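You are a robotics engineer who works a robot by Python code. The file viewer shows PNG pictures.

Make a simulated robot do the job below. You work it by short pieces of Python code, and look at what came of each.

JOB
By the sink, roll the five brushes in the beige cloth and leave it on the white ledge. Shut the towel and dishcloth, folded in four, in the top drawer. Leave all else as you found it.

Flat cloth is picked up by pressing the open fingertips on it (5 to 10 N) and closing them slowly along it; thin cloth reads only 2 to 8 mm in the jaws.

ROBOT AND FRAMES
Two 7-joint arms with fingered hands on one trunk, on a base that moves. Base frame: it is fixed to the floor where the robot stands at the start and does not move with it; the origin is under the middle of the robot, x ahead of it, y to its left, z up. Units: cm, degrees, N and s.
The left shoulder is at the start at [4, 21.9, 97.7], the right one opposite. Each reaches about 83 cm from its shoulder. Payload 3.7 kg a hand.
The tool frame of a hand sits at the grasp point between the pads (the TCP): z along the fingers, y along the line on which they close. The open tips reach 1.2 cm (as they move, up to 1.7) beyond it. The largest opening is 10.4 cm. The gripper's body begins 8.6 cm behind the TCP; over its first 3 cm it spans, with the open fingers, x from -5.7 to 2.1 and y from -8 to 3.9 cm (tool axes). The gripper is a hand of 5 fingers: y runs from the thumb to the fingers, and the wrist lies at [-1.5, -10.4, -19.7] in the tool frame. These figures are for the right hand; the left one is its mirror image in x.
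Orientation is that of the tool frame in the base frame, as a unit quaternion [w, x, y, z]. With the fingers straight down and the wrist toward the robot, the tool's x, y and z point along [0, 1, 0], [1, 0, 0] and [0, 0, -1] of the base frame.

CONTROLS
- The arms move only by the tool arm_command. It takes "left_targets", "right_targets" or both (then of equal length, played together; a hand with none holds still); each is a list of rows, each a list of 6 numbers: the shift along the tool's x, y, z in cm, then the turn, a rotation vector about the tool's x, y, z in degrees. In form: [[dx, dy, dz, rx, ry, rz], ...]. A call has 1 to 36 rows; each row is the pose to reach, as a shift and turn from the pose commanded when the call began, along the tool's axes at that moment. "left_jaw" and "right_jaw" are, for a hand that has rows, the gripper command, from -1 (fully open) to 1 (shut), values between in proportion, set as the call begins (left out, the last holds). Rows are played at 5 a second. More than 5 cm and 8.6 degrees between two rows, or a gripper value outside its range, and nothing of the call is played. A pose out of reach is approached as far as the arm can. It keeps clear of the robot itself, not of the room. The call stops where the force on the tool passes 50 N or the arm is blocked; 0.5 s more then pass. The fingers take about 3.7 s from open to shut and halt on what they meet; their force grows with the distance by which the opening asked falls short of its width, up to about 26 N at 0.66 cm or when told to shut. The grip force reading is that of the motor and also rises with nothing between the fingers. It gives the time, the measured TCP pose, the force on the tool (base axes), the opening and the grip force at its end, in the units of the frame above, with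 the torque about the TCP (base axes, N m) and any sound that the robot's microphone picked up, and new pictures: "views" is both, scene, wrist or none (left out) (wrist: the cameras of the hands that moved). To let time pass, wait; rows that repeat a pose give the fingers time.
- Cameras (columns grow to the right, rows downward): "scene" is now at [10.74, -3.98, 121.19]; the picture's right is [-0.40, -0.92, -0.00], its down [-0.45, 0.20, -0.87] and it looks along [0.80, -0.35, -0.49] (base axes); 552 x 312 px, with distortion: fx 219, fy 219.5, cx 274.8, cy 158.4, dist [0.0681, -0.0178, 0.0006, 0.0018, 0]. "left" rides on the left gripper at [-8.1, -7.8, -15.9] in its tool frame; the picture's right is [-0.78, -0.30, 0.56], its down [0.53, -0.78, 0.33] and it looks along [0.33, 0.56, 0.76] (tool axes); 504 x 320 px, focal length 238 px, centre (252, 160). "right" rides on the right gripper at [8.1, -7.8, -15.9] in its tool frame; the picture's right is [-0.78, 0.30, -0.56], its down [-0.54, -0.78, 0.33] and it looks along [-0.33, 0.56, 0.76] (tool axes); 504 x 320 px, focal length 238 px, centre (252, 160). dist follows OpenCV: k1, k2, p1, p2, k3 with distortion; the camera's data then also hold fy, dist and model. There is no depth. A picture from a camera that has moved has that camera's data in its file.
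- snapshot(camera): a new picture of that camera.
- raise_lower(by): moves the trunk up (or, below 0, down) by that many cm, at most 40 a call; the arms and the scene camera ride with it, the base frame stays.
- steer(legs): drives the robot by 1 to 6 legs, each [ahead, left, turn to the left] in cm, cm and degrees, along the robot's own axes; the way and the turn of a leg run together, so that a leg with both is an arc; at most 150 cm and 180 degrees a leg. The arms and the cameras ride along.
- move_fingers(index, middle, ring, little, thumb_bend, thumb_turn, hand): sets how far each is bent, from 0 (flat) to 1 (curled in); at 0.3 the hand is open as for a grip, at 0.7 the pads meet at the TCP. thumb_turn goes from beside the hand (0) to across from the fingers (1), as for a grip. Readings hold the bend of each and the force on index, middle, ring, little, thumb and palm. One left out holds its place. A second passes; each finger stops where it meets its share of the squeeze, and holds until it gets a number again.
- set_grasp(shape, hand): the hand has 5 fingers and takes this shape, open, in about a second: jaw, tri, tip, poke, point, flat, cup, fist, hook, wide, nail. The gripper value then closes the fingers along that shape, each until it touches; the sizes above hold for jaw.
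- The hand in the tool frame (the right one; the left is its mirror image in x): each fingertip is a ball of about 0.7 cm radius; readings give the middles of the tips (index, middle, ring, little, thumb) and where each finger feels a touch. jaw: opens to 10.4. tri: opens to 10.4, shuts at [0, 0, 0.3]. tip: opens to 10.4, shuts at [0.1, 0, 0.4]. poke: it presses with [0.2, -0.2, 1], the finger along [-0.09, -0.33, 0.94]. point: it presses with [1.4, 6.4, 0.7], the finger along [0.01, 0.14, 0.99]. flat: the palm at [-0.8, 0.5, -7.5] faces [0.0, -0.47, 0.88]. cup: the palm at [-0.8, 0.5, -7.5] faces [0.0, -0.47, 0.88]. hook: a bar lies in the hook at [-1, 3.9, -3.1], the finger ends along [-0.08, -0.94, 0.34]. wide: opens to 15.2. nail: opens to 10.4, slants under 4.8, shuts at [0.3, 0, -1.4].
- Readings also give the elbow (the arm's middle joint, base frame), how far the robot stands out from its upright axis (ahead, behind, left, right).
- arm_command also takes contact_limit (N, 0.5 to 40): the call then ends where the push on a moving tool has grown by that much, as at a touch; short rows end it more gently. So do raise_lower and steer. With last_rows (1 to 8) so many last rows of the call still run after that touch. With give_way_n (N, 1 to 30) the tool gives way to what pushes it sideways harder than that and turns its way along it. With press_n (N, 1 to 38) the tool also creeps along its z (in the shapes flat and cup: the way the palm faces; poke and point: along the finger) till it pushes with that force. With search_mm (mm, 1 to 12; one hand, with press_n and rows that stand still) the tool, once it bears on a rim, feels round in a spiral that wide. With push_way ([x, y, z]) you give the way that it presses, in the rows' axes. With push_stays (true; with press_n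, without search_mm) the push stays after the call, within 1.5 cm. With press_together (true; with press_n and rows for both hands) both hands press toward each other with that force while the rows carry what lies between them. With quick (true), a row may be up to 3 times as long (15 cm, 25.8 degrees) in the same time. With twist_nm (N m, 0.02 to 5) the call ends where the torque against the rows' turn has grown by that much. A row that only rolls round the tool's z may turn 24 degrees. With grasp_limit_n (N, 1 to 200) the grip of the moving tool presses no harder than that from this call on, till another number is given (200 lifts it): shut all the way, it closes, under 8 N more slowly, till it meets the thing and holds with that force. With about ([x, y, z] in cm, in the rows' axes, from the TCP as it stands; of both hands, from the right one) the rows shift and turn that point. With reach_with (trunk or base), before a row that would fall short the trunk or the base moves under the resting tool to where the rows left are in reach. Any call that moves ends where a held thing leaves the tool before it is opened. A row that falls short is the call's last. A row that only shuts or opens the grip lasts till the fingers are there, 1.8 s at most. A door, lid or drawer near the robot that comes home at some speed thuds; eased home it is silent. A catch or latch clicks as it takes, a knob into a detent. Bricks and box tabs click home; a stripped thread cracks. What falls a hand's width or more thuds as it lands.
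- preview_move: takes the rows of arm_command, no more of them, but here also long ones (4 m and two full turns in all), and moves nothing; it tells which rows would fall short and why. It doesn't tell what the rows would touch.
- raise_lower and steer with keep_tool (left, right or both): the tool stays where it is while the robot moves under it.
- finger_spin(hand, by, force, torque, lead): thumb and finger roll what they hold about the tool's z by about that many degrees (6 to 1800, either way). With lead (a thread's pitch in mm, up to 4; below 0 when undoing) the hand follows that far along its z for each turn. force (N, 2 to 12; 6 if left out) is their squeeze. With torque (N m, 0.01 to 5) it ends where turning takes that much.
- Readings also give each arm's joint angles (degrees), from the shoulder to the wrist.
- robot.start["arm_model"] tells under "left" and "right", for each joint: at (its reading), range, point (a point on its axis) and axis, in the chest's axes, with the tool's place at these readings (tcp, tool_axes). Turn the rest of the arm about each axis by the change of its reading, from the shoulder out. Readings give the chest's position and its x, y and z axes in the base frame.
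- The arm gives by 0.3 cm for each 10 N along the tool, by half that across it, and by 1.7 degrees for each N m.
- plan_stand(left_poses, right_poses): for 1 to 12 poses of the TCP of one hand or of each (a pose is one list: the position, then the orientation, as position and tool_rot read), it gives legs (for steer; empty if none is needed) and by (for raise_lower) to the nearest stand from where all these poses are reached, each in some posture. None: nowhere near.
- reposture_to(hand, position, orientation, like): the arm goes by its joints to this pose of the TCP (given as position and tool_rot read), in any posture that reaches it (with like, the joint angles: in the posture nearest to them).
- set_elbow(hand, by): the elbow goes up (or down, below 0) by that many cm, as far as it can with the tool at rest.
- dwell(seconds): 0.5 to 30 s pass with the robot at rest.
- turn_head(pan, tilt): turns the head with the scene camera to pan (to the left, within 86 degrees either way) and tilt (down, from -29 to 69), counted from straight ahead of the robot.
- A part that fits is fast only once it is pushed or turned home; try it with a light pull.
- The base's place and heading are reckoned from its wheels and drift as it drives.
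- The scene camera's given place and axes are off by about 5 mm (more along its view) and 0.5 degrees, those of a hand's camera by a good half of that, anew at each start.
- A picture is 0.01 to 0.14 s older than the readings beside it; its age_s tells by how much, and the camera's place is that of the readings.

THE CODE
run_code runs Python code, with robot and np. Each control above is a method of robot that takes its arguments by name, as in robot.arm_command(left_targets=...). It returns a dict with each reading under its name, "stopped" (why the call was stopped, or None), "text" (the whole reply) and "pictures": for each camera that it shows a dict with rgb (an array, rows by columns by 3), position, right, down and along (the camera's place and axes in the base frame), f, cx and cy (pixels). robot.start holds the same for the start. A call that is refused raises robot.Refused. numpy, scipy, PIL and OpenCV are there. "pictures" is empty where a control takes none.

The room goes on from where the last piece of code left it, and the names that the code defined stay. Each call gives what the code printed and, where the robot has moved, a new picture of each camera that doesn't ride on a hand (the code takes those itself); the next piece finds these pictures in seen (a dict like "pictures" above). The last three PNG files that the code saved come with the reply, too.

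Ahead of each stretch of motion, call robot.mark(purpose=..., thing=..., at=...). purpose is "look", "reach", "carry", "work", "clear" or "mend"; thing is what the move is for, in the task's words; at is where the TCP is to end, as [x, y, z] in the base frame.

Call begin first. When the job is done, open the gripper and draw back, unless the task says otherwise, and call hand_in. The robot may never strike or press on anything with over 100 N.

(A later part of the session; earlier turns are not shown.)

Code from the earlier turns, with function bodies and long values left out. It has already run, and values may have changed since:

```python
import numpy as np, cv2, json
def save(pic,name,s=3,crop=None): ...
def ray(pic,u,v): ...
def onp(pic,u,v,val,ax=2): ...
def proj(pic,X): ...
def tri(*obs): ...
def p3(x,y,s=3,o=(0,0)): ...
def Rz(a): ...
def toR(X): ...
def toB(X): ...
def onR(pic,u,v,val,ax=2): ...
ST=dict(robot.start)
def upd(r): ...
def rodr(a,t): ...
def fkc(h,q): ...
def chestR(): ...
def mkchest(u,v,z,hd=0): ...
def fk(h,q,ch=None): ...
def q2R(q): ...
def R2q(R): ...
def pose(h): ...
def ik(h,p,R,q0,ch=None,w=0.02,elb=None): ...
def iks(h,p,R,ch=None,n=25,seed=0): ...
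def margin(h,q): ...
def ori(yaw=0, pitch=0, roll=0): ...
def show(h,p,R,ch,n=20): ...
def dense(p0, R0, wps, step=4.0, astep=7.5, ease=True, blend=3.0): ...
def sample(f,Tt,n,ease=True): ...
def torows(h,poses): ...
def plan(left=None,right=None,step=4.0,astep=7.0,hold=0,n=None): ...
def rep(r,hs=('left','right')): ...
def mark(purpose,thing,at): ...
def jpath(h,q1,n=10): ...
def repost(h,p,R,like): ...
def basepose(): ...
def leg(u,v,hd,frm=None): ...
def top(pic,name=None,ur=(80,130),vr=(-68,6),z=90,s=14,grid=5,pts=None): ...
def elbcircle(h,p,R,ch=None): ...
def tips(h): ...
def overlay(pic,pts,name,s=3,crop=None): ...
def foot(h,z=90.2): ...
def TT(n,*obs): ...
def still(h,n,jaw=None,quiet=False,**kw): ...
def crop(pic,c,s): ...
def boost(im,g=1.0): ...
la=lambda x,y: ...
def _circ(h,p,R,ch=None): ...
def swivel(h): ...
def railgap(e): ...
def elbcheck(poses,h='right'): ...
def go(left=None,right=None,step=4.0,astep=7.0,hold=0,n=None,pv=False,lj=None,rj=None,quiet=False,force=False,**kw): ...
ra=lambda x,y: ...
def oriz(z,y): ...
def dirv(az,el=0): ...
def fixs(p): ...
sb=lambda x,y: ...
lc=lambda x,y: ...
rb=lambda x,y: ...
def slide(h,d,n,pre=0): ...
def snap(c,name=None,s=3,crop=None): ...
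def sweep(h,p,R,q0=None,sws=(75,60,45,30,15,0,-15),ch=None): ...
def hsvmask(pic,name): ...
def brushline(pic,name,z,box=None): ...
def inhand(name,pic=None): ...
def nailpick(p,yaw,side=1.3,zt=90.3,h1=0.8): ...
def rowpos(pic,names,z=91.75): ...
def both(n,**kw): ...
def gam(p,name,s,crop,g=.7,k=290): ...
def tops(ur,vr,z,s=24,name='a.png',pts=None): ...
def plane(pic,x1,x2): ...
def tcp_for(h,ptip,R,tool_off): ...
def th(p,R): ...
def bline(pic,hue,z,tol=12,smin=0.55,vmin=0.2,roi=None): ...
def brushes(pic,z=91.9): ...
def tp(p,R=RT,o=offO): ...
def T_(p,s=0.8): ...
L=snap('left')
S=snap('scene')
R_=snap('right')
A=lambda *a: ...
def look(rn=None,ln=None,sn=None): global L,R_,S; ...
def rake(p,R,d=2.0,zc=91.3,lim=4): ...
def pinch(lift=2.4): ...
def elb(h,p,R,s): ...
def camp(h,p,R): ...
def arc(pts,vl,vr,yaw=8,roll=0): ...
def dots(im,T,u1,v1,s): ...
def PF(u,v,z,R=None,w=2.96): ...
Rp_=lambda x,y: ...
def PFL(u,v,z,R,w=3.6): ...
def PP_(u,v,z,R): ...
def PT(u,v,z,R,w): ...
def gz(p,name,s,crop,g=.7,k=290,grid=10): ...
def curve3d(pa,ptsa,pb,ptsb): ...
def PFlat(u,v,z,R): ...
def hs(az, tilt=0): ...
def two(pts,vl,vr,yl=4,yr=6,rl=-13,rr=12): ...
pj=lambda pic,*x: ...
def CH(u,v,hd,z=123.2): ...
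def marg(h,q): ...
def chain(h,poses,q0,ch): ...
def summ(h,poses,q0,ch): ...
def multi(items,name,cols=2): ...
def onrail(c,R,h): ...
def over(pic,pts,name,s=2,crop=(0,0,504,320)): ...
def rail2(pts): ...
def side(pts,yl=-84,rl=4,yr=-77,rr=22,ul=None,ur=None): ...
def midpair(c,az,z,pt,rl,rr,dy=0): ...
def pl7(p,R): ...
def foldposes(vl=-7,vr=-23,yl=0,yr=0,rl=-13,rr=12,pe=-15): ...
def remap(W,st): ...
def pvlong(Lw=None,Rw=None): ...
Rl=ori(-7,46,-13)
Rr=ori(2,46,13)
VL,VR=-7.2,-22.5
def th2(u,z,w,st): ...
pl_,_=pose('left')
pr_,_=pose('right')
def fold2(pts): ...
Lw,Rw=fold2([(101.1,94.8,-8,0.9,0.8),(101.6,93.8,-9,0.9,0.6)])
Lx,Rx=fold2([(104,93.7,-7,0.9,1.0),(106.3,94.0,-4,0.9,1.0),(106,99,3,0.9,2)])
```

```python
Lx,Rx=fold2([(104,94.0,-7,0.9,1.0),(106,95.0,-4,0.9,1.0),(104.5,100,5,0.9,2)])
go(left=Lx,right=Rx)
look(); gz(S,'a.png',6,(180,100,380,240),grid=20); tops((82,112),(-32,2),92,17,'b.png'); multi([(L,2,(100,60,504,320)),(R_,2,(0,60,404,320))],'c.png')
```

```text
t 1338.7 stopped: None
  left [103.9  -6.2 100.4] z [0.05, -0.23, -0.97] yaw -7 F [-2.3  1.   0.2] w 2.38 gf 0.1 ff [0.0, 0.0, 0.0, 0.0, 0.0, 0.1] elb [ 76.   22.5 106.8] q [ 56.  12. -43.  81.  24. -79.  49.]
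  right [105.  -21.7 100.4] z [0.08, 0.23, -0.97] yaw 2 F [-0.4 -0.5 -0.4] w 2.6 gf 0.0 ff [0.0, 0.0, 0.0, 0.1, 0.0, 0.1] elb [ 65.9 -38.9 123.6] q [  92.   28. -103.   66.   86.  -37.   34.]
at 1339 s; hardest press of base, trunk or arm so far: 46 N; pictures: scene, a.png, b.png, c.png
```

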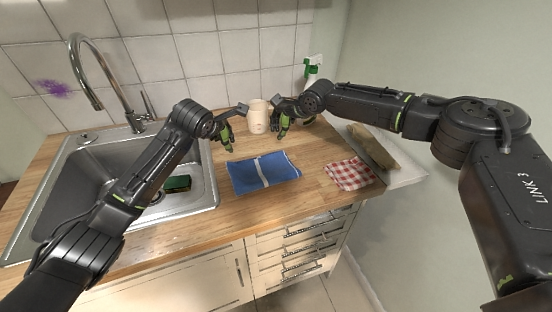

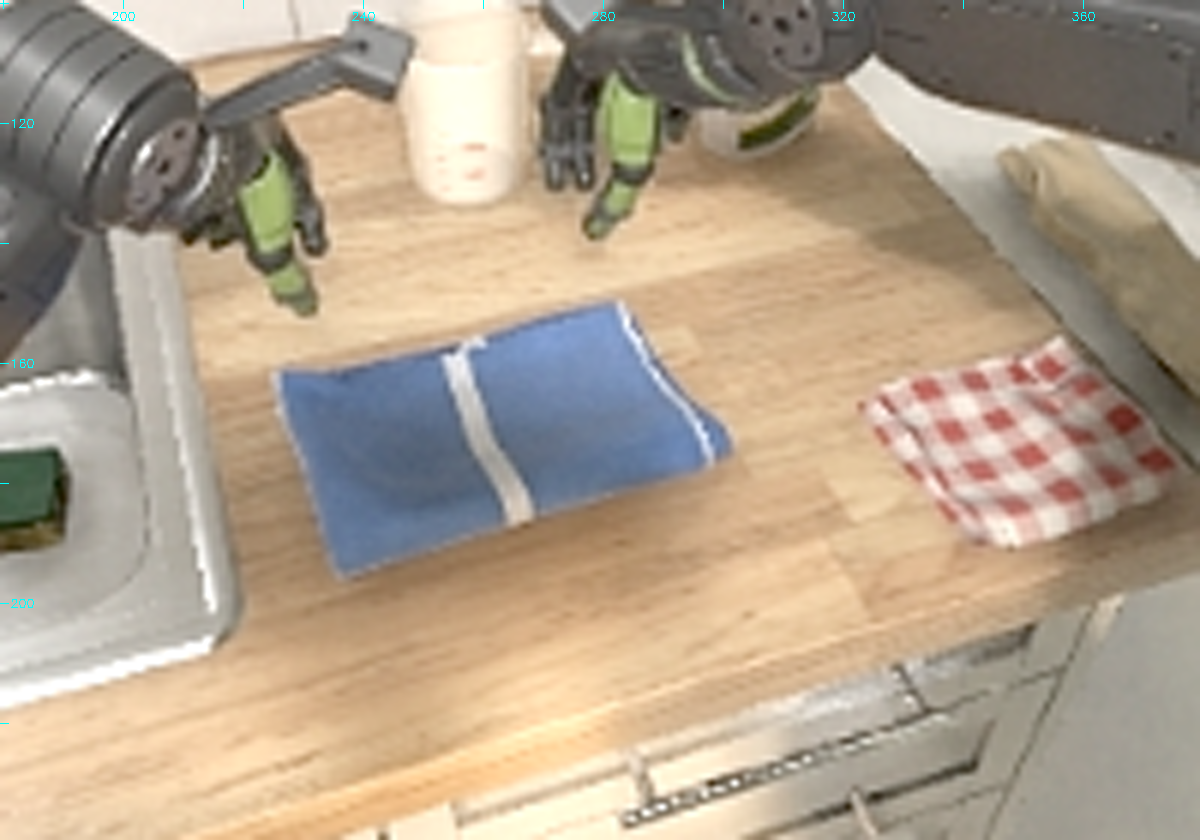

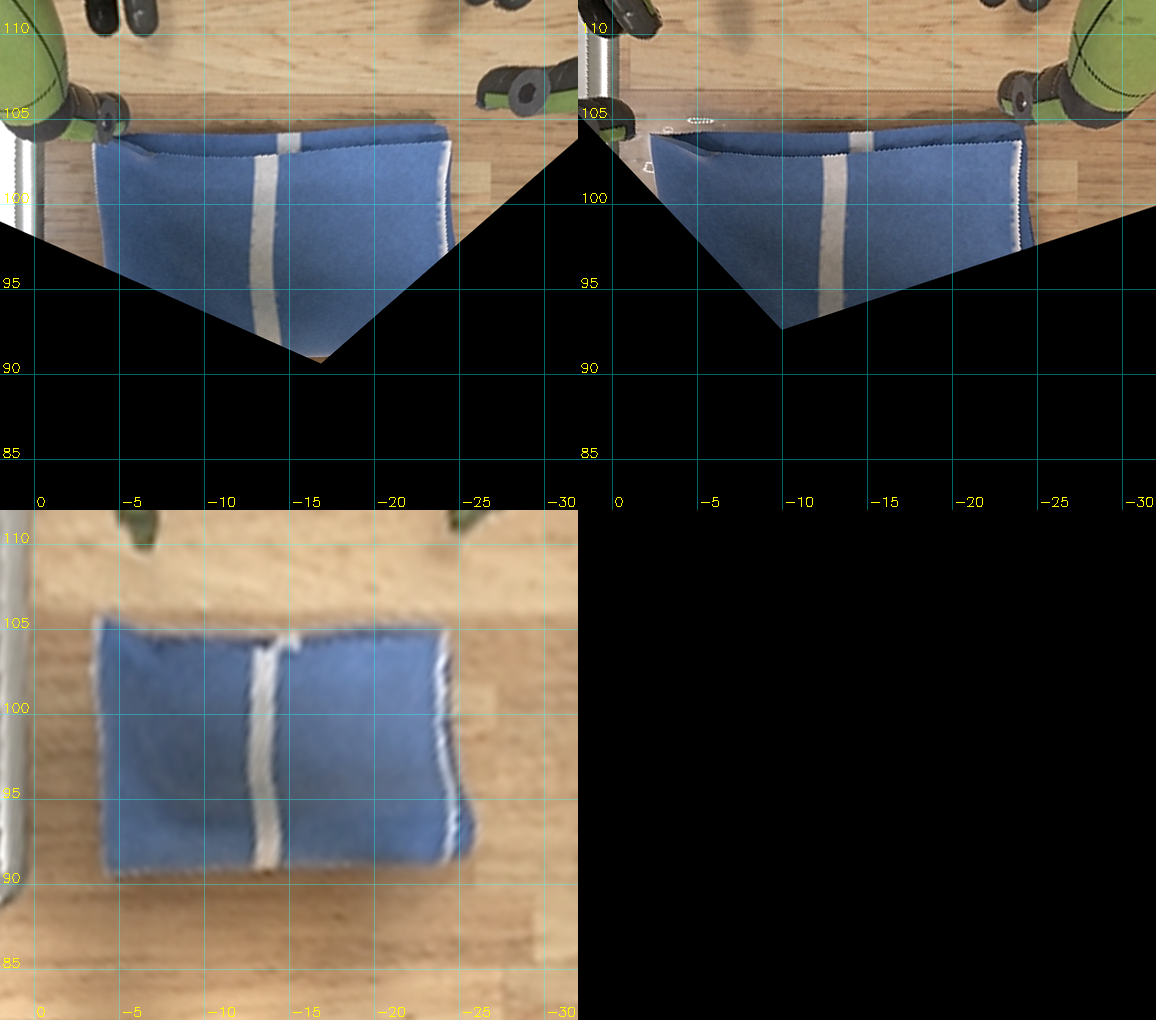

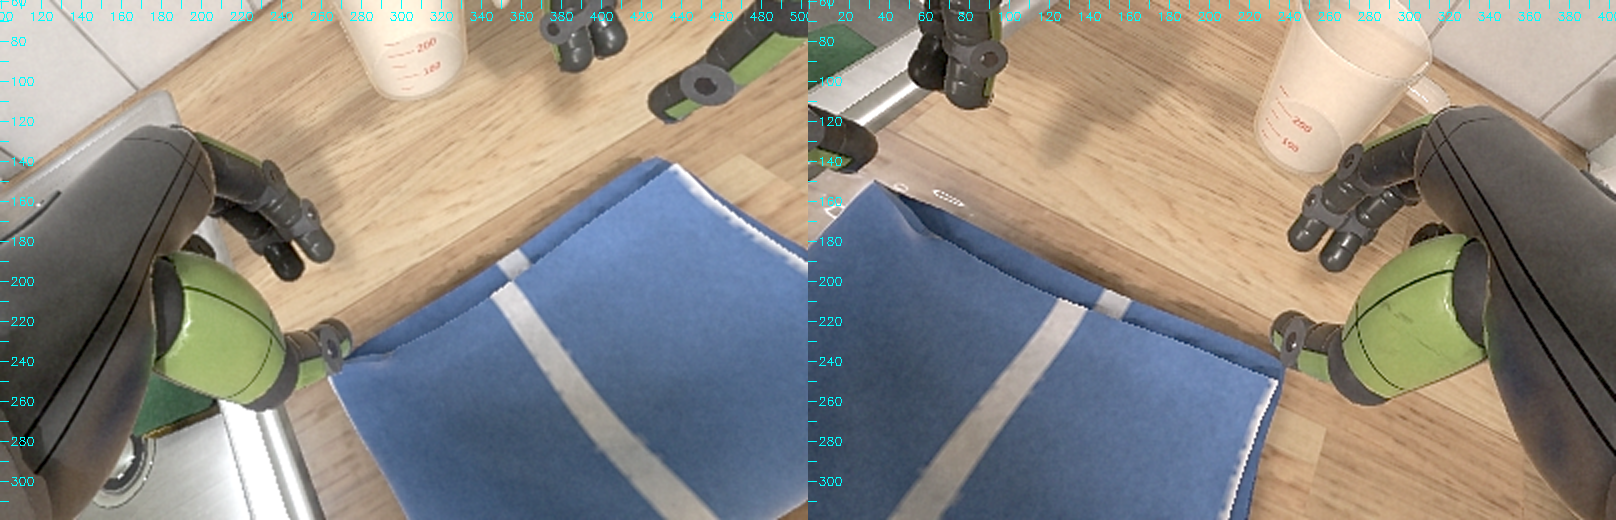

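```python
mark('reach','top drawer',A(74,-25,81))
l1=leg(24,2,0); print(l1)
r=upd(robot.steer(legs=[l1])); print(r['stopped'],basepose(),ST['stands out'])
print(pose('left')[0],pose('right')[0])
for pt in (60,70,80):
    Rh=ori(0,pt,0)
    Rw=[(A(74,-20,100),ori(0,30,6)),(A(72,-25,82),Rh),(A(80.6,-25,80.1),Rh),(A(62,-25,80.1),Rh),(A(52,-25,80.1),Rh),(A(44,-25,80.1),Rh)]
    print(pt,pvlong(None,Rw).split('\n')[0])
look(); gz(S,'a.png',2.5,(0,0,552,312),grid=50)
```

```text
[-16.92, -1.89, 11.3]
None (np.float64(23.844717489323116), np.float64(1.7165220226866478), np.float64(-0.10000000000000142)) [74.0, 29.0, 35.0, 43.0]
[ 87.5   5.9 100.3] [ 91.5  -9.2 100.4]
60 every row is in reach
70 every row is in reach
80 every row is in reach
at 1341 s; hardest press of base, trunk or arm so far: 46 N; pictures: scene, a.png
```

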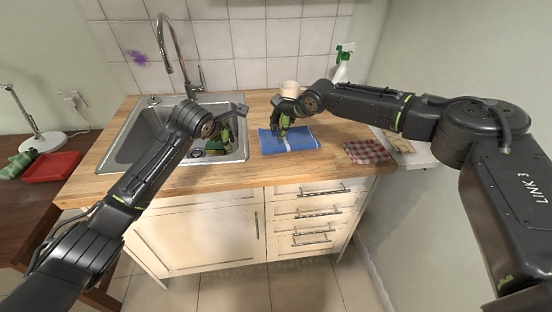

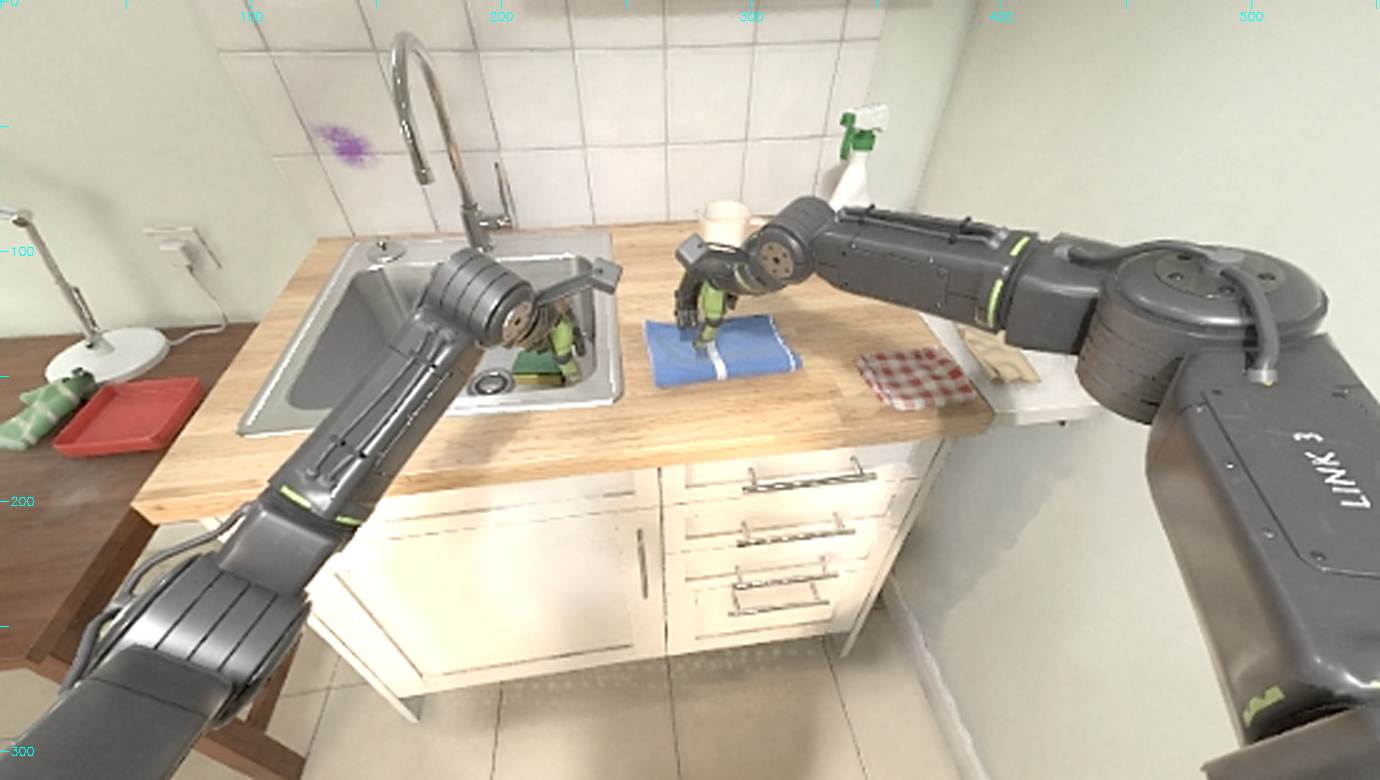

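```python
gz(S,'c.png',8,(0,120,110,200))
Rh=ori(0,70,0)
go(left=[(A(72,12,104),ori(-15,25,-10),4)],right=[(A(78,-17,101),ori(0,28,6),4),(A(71.5,-23,91),ori(0,52,2),4),(A(73.5,-25,81),Rh,3)],rj=0.15)
look(); gz(S,'a.png',6,(250,140,410,260),grid=10); gz(R_,'b.png',2.5,(0,0,504,320),grid=20)
```

```text
t 1343.7 stopped: None
  left [ 72.  12. 104.] z [0.35, -0.28, -0.89] yaw -15 F [-2.2  0.1 -0.1] w 2.38 gf 0.1 ff [0.0, 0.0, 0.1, 0.0, 0.0, 0.1] elb [ 42.8  43.4 103.1] q [ 33.  40. -36. 131.  25. -69.  46.]
  right [ 73.5 -24.9  81. ] z [0.94, 0.0, -0.34] yaw -1 F [-0.9 -0.   3. ] w 4.46 gf 0.0 ff [0.1, 0.0, 0.0, 0.0, 0.1, 0.1] elb [ 42.8 -39.5 102.9] q [  38.   41. -109.   74.  -73.  -90.  150.]
at 1344 s; hardest press of base, trunk or arm so far: 46 N; pictures: scene, c.png, a.png, b.png
```

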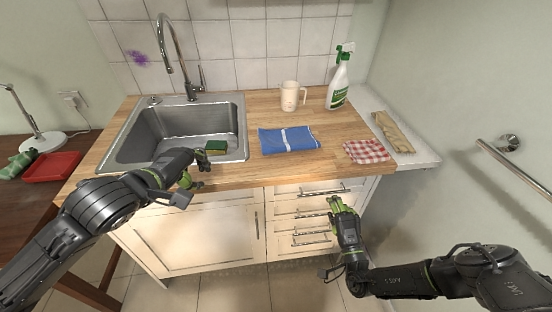

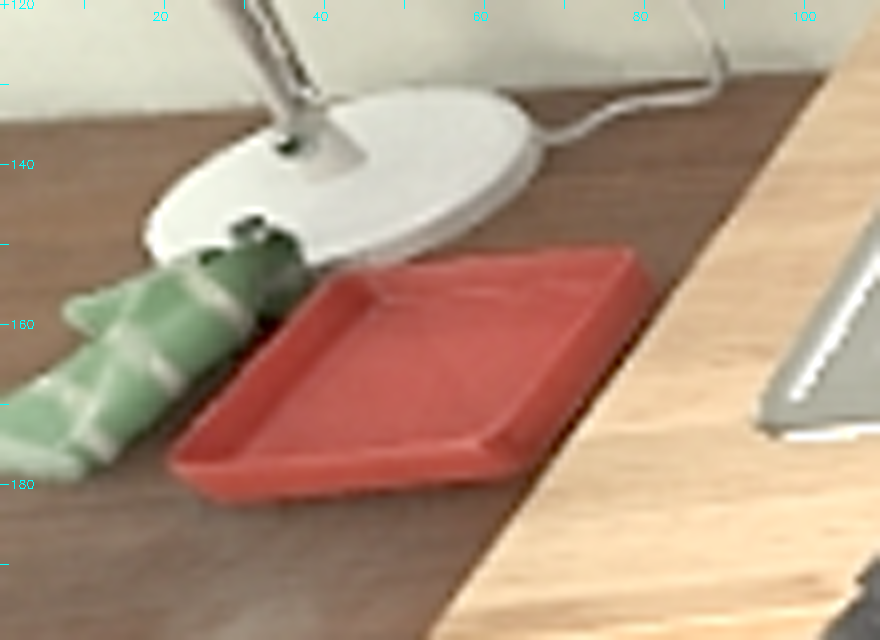

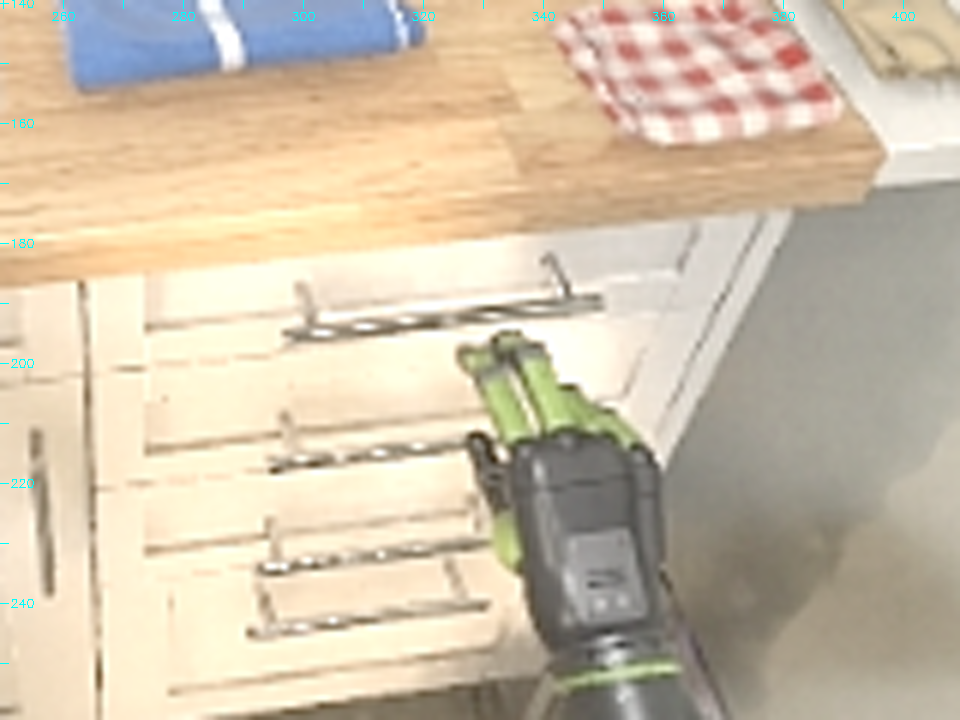

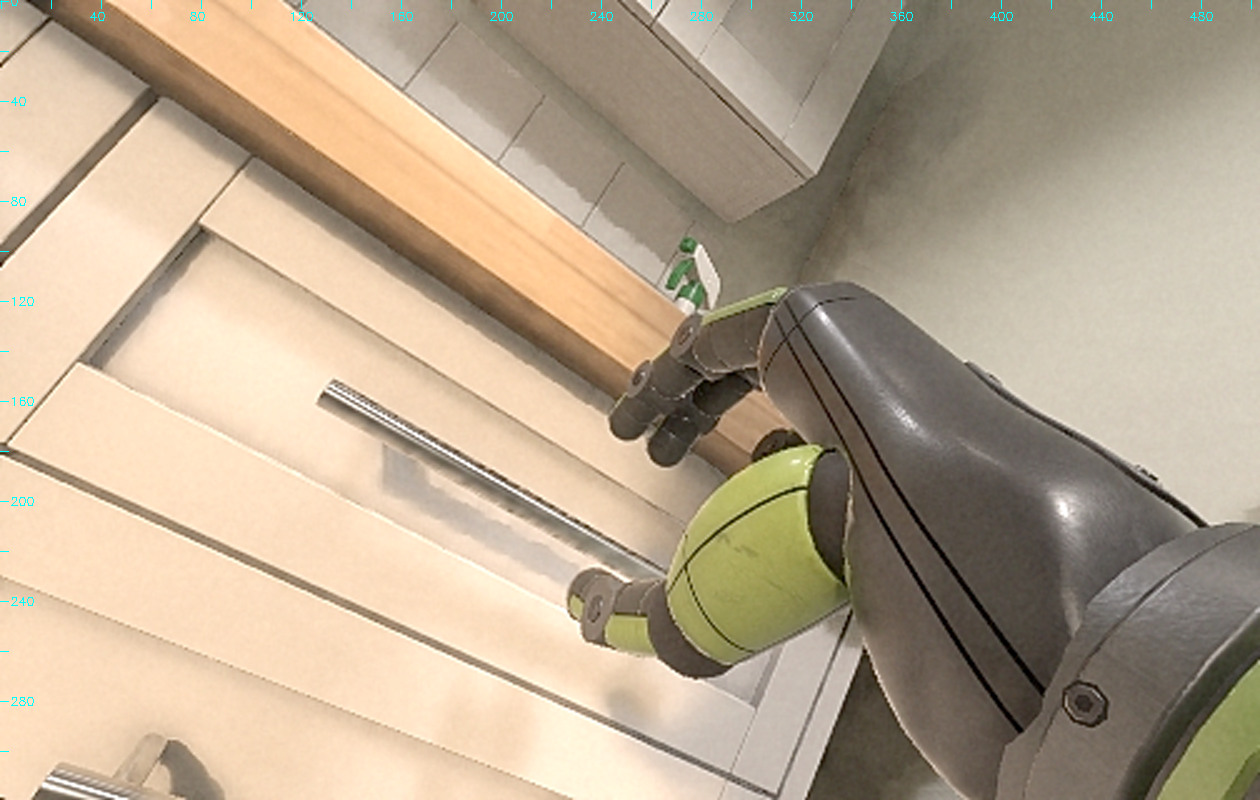

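```python
TT('bar left end',(R_,130.5,156),(S,296.8,195.3))
print('bar right end',onR(S,350,189.5,80.0))
TT('panel low left',(R_,32,144.5),(S,274,194.3))
TT('front low left',(R_,2,179),(S,264.5,202))
print('front top left',onR(R_,64,38.5,83.6,0),'front low right',onR(R_,310,318,83.6,0),'counter low edge',onR(R_,100,52,80.2,0))
print('bar',onR(R_,250,223,80.2,0), onR(R_,130.5,156,80.2,0))
```

```text
bar left end [ 80.5 -15.2  79.5] [0.06, 0.06]
bar right end [ 80.1 -34.8  80. ]
panel low left [84.6 -7.5 76.1] [0.04, 0.04]
front low left [85.9 -5.3 71.5] [1.78, 1.78]
front top left [83.6 -4.2 86.1] front low right [ 83.6 -46.1  72.4] counter low edge [80.2 -8.3 86. ]
bar [ 80.2 -29.3  79.5] [ 80.2 -15.3  79.5]
at 1344 s; hardest press of base, trunk or arm so far: 46 N; pictures: none, as the robot has not moved
```

```python
Rh=ori(0,75,0)
mark('reach','top drawer',A(80.7,-25,79.4))
go(right=[(A(77,-25,79.9),Rh,2),(A(80.7,-25,79.4),Rh,1.2)],contact_limit=4)
r=still('right',2,jaw=1,grasp_limit_n=20)
print(r['right_fingertips'])
look(); gz(R_,'b.png',4,(130,110,400,300),grid=20)
```

```text
t 1347.0 stopped: None
  right [ 80.7 -25.   79.4] z [0.97, -0.0, -0.26] yaw 1 F [-0.4 -0.5  2.9] w 4.46 gf 0.1 ff [0.1, 0.1, 0.0, 0.0, 0.1, 0.0] elb [ 45.5 -32.6 100.1] q [  39.   27. -107.   44.  -73.  -86.  164.]
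t 1349.9 stopped: None
  right [ 80.9 -25.   79.2] z [0.97, -0.0, -0.26] yaw 1 F [ 3.1 -0.   2.7] w 0.54 gf 20.1 ff [7.0, 6.6, 0.0, 0.0, 15.2, 0.0] elb [ 45.5 -32.5 100. ] q [  39.   26. -107.   44.  -73.  -86.  164.]
[[0.8, 0.84, 0.29], [-0.99, 0.7, 0.29], [-2.53, -0.68, -6.31], [-3.63, -0.69, -6.82], [0.08, -0.63, 0.13]]
at 1350 s; hardest press of base, trunk or arm so far: 46 N; pictures: scene, b.png
```

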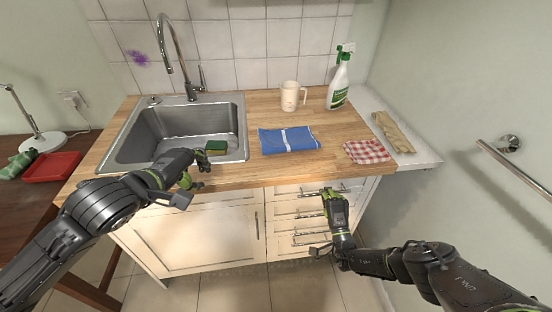

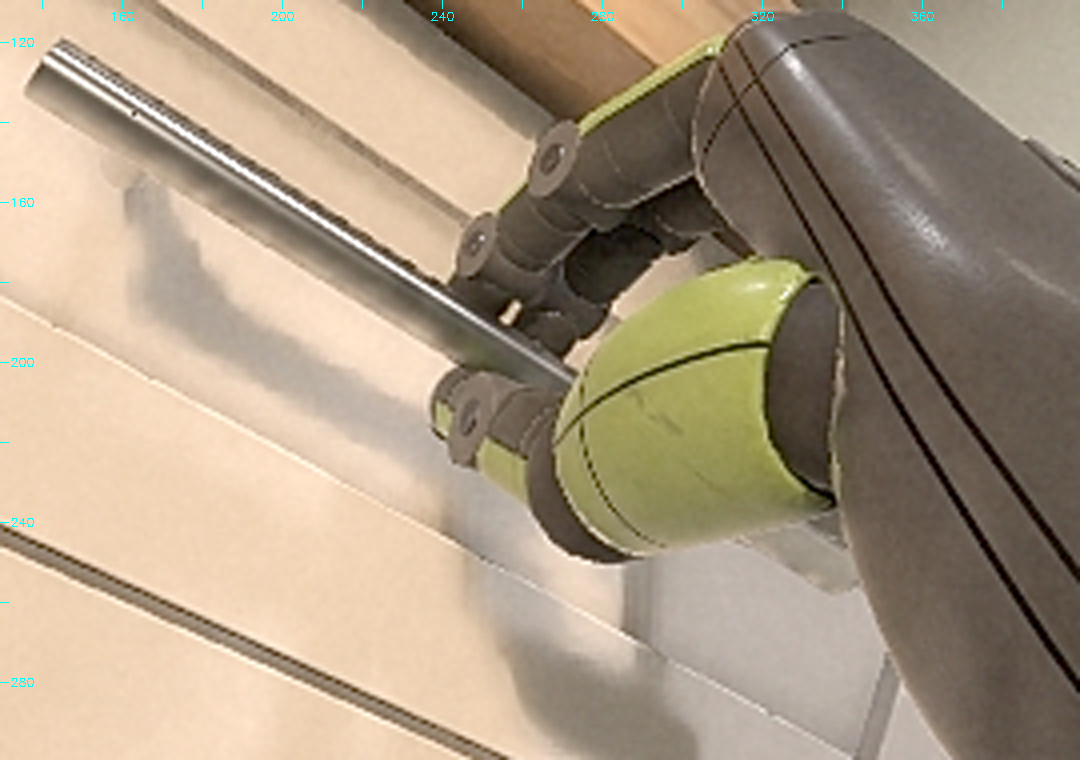

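```python
p,R=pose('right'); P0=p.copy()
mark('work','top drawer',A(48,-25,79.3))
r=go(right=[(A(78.5,-25,79.3),Rh,0.6),(A(60,-25,79.3),Rh,1.5)],give_way_n=6)
print([l for l in r['text'].split('\n') if 'sound' in l or 'heard' in l])
look(); gz(S,'a.png',5,(220,130,440,300),grid=20)
```

```text
t 1353.9 stopped: None
  right [ 60.  -24.9  79.3] z [0.97, 0.0, -0.26] yaw -1 F [2.8 0.7 2.5] w 0.4 gf 21.0 ff [7.0, 6.8, 0.0, 0.0, 15.3, 0.0] elb [ 36.9 -40.1 100.3] q [  24.   42. -109.   77.  -85. -108.  147.]
[]
at 1354 s; hardest press of base, trunk or arm so far: 46 N; pictures: scene, a.png
```

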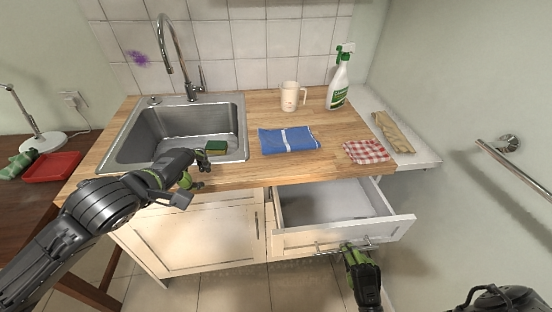

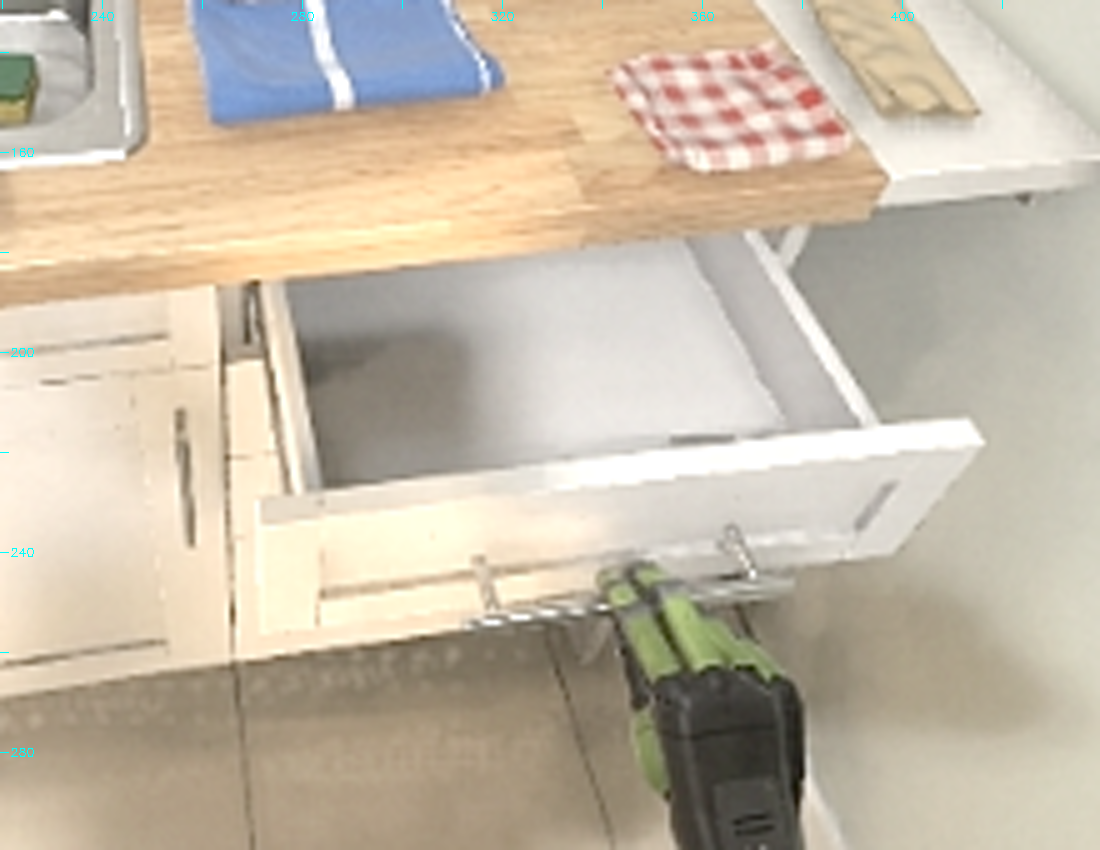

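```python
p,R=pose('right'); bar=p-0.6*R[:,2]
Rh2=ori(0,62,0)
r=go(right=[(A(42,-25,bar[2])+0.6*Rh2[:,2],Rh2,1.0)],contact_limit=8)
print(P0-pose('right')[0])
look(); gz(S,'a.png',5,(220,130,470,312),grid=20); gz(L,'b.png',2,(0,0,504,320),grid=20)
```

```text
t 1361.3 stopped: None
  right [ 42.6 -24.9  79. ] z [0.88, 0.01, -0.47] yaw 0 F [4.  4.4 1.7] w 0.4 gf 20.0 ff [6.5, 6.1, 0.0, 0.0, 16.3, 0.0] elb [ 23.8 -43.9 102.5] q [ -11.   52.  -89.   92. -103. -103.  138.]
[38.3 -0.   0.2]
at 1361 s; hardest press of base, trunk or arm so far: 46 N; pictures: scene, a.png, b.png
```

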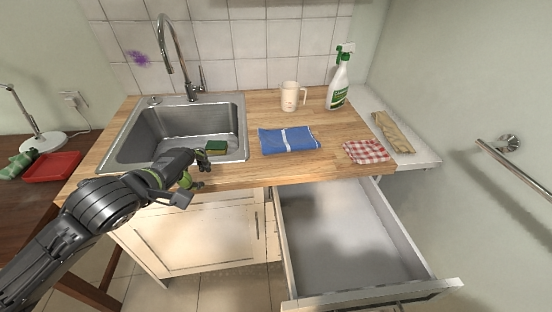

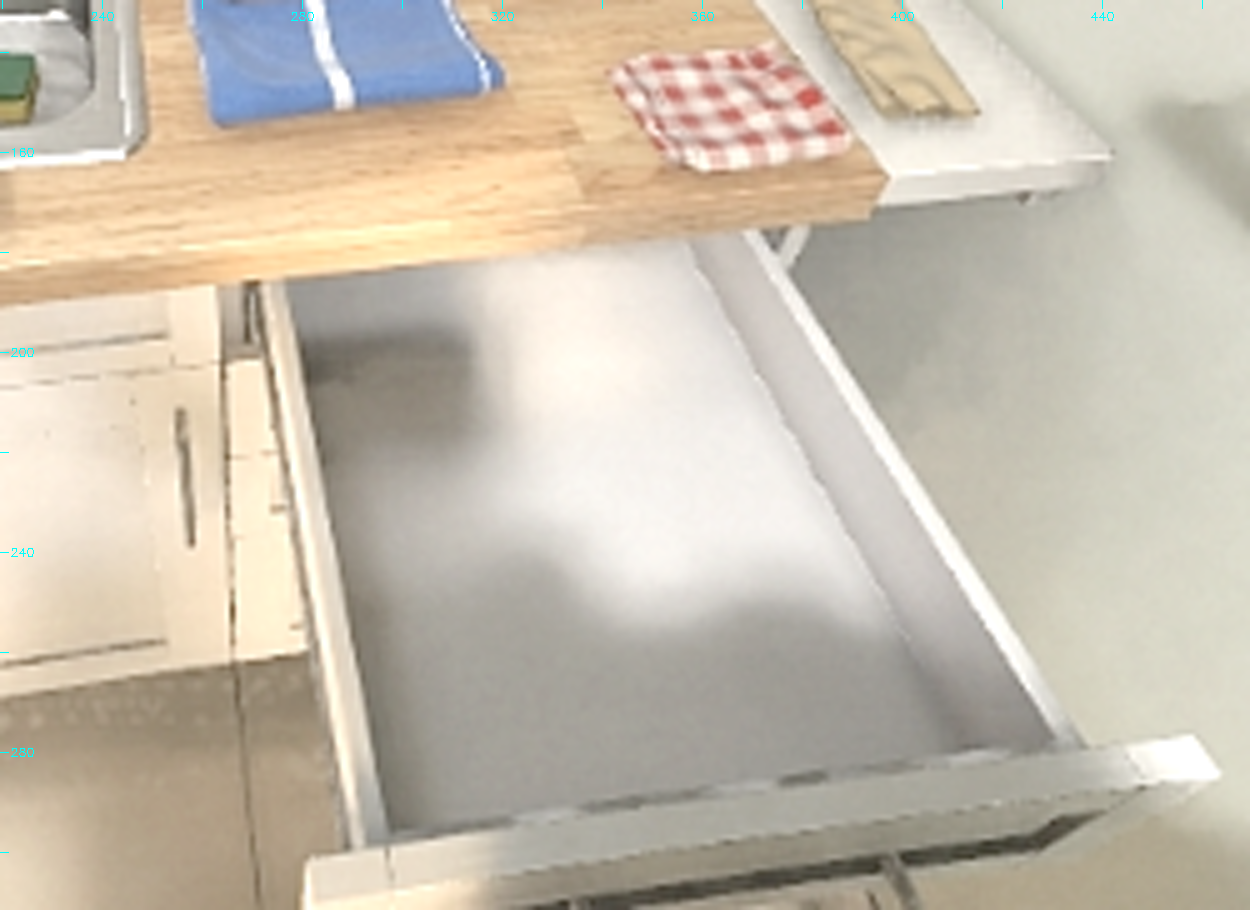

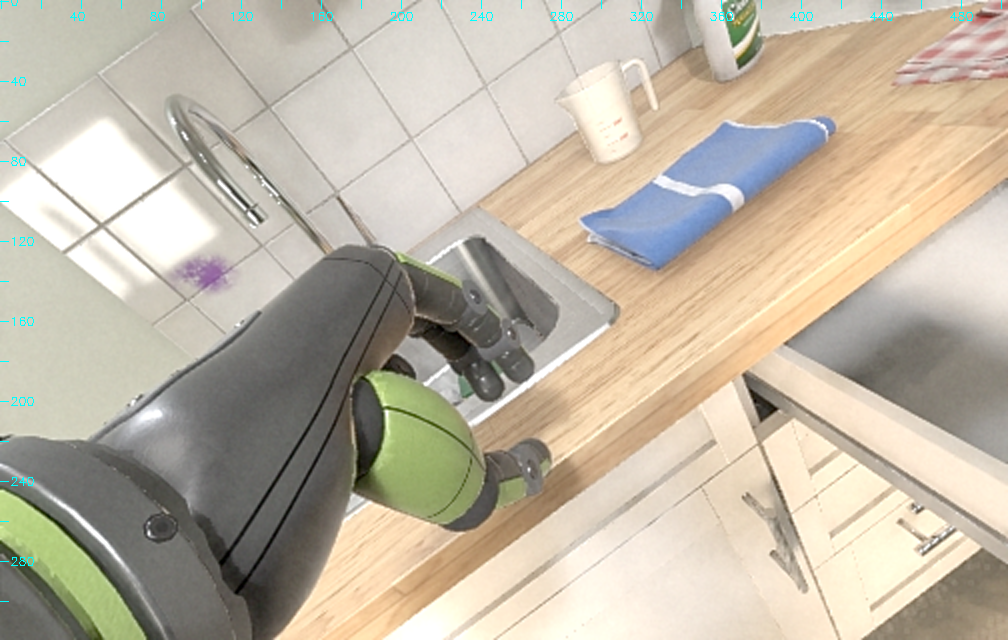

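```python
def uline(pic,x,y):   # plane through the camera, containing u and the ray: returns (v,z) point and direction
    o=toR(pic['position']); q=onR(pic,x,y,60); return o[1:],(q-o)[1:]
def xl(a,b):
    t=np.linalg.solve(np.array([a[1],-b[1]]).T,b[0]-a[0]); return a[0]+t[0]*a[1]
gz(L,'a.png',6,(360,150,504,290)); gz(S,'b.png',12,(260,225,330,312)); gz(S,'c.png',12,(385,230,470,300))
for z in (81,82,83,84):
    print(z,'L inner',np.round(onR(S,287.5,242,z),1),'R inner',np.round(onR(S,402,232,z),1),'R outer',np.round(onR(S,406,232,z),1))
for z in (73,74,75,76): print(z,'floor edge',np.round(onR(S,386,232,z),1))
print('front top inner',onR(S,360,288,86.1),'corners',onR(S,281,301,86.1),onR(S,458,276.5,86.1))
```

```text
81 L inner [63.4 -8.4 81. ] R inner [ 62.1 -43.3  81. ] R outer [ 62.  -44.5  81. ]
82 L inner [62.9 -8.3 82. ] R inner [ 61.7 -42.6  82. ] R outer [ 61.5 -43.8  82. ]
83 L inner [62.5 -8.1 83. ] R inner [ 61.2 -41.9  83. ] R outer [ 61.1 -43.1  83. ]
84 L inner [62. -8. 84.] R inner [ 60.8 -41.3  84. ] R outer [ 60.6 -42.4  84. ]
73 floor edge [ 66.2 -43.5  73. ]
74 floor edge [ 65.8 -42.9  74. ]
75 floor edge [ 65.4 -42.2  75. ]
76 floor edge [ 64.9 -41.6  76. ]
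front top inner [ 48.2 -22.4  86.1] corners [48.  -3.7 86.1] [ 47.8 -46.4  86.1]
at 1361 s; hardest press of base, trunk or arm so far: 46 N; pictures: a.png, b.png, c.png
```

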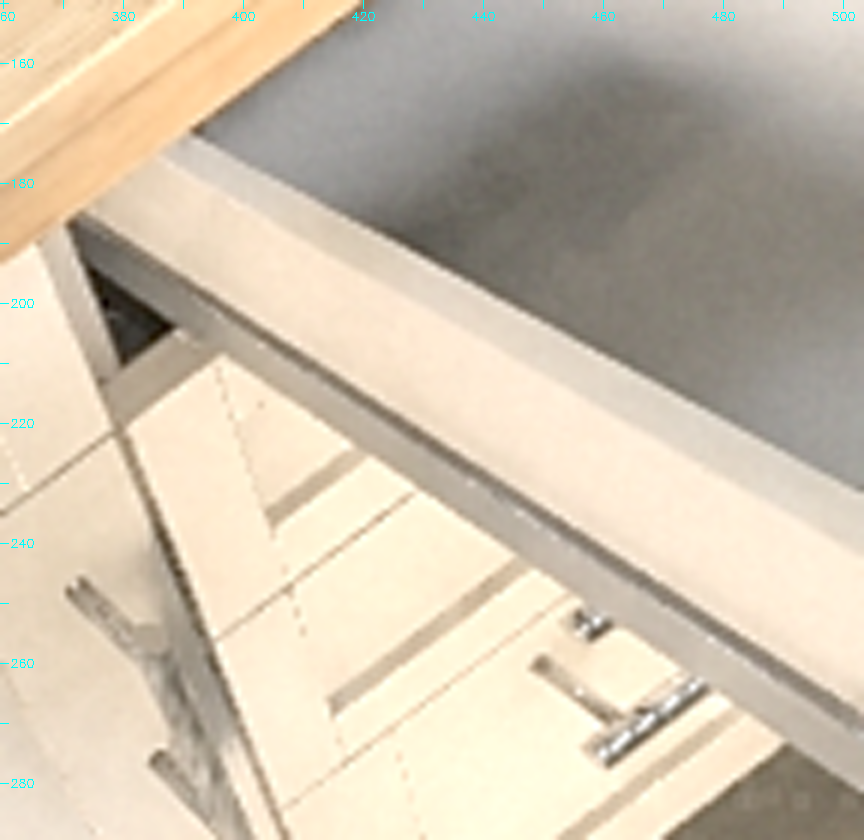

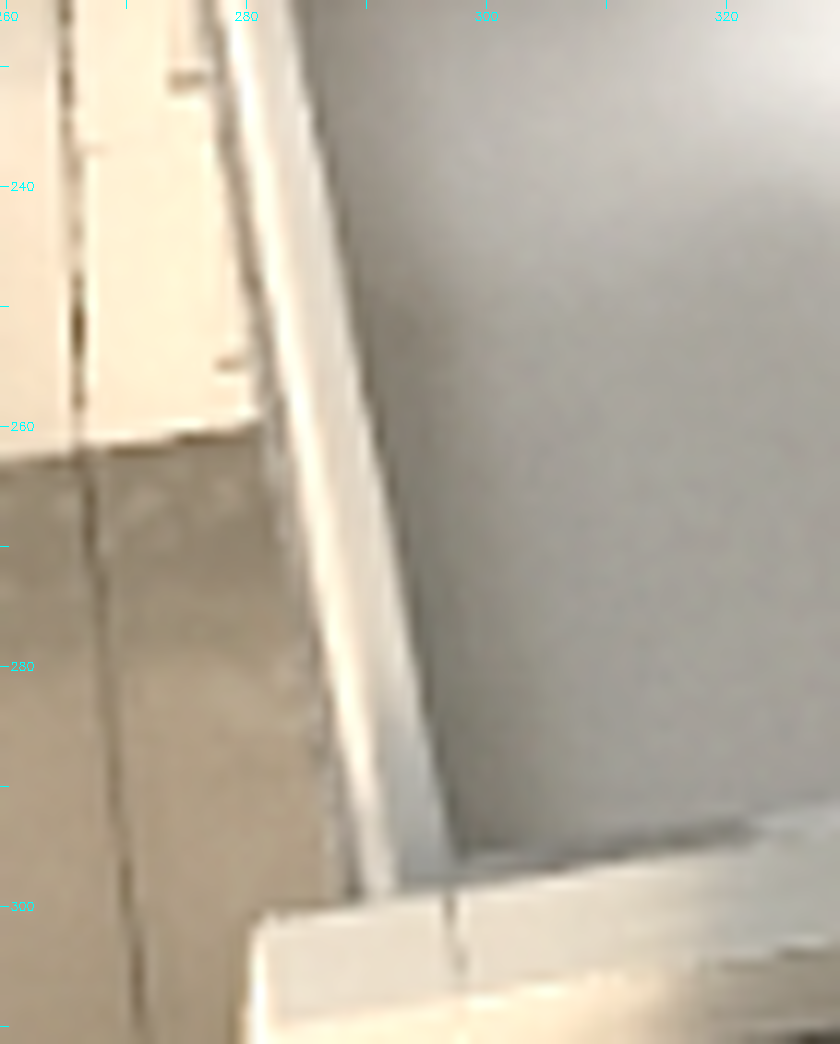

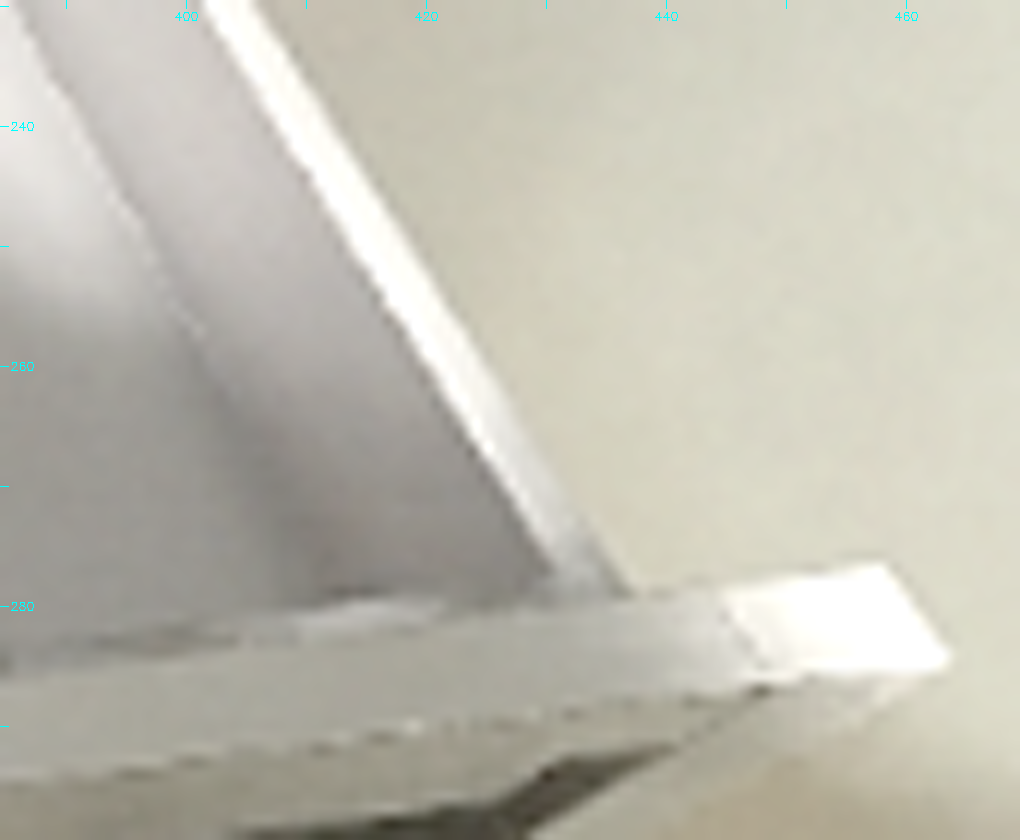

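```python
p,R=pose('right')
Re=ori(0,38,0)
Rw=[(p+A(-3.5,0,1.0),ori(0,62,0),1.5),(A(38.5,-28,87),ori(0,55,0),3),(A(43,-31,94),ori(0,50,0),4),(A(60,-37,97),ori(0,44,0),4),(A(74,-41,96),Re,4)]
go(right=Rw,pv=True)
mark('clear','top drawer',A(39,-25,80))
still('right',1,jaw=0.2)
go(right=Rw[:1])
mark('reach','dishcloth',A(74,-41,96))
go(right=Rw[1:],rj=-0.55)
look(); gz(S,'a.png',5,(220,100,470,312),grid=20); gz(R_,'b.png',2.5,(0,0,504,320),grid=20); tops((72,100),(-54,-28),91.8,20,'c.png')
```

```text
swivel, rail gap now, with drift: (-132, np.float64(2.7), np.float64(2.4))
17 rows: every row is in reach
t 1364.9 stopped: None
  right [ 42.9 -24.9  78.8] z [0.88, 0.0, -0.47] yaw 0 F [-0.9 -0.4  2.5] w 4.14 gf 0.1 ff [0.0, 0.0, 0.0, 0.1, 0.0, 0.0] elb [ 23.9 -43.8 102.3] q [ -10.   52.  -88.   92. -103. -103.  139.]
t 1366.0 stopped: None
  right [ 38.6 -25.2  80.4] z [0.89, -0.0, -0.46] yaw 1 F [-0.4 -0.1  2. ] w 4.14 gf 0.0 ff [0.1, 0.0, 0.0, 0.0, 0.0, 0.0] elb [ 20.6 -44.1 103.6] q [ -20.   53.  -82.   93. -109. -104.  138.]
t 1369.4 stopped: None
  right [ 74.  -41.2  95.9] z [0.61, -0.0, -0.79] yaw 0 F [-0.5  0.3  1.7] w 7.88 gf 0.1 ff [0.0, 0.0, 0.0, 0.0, 0.1, 0.0] elb [ 29.5 -51.6 119.6] q [  6.  85. -38. 109. -40. -27. 123.]
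at 1369 s; hardest press of base, trunk or arm so far: 46 N; pictures: scene, a.png, b.png, c.png
```

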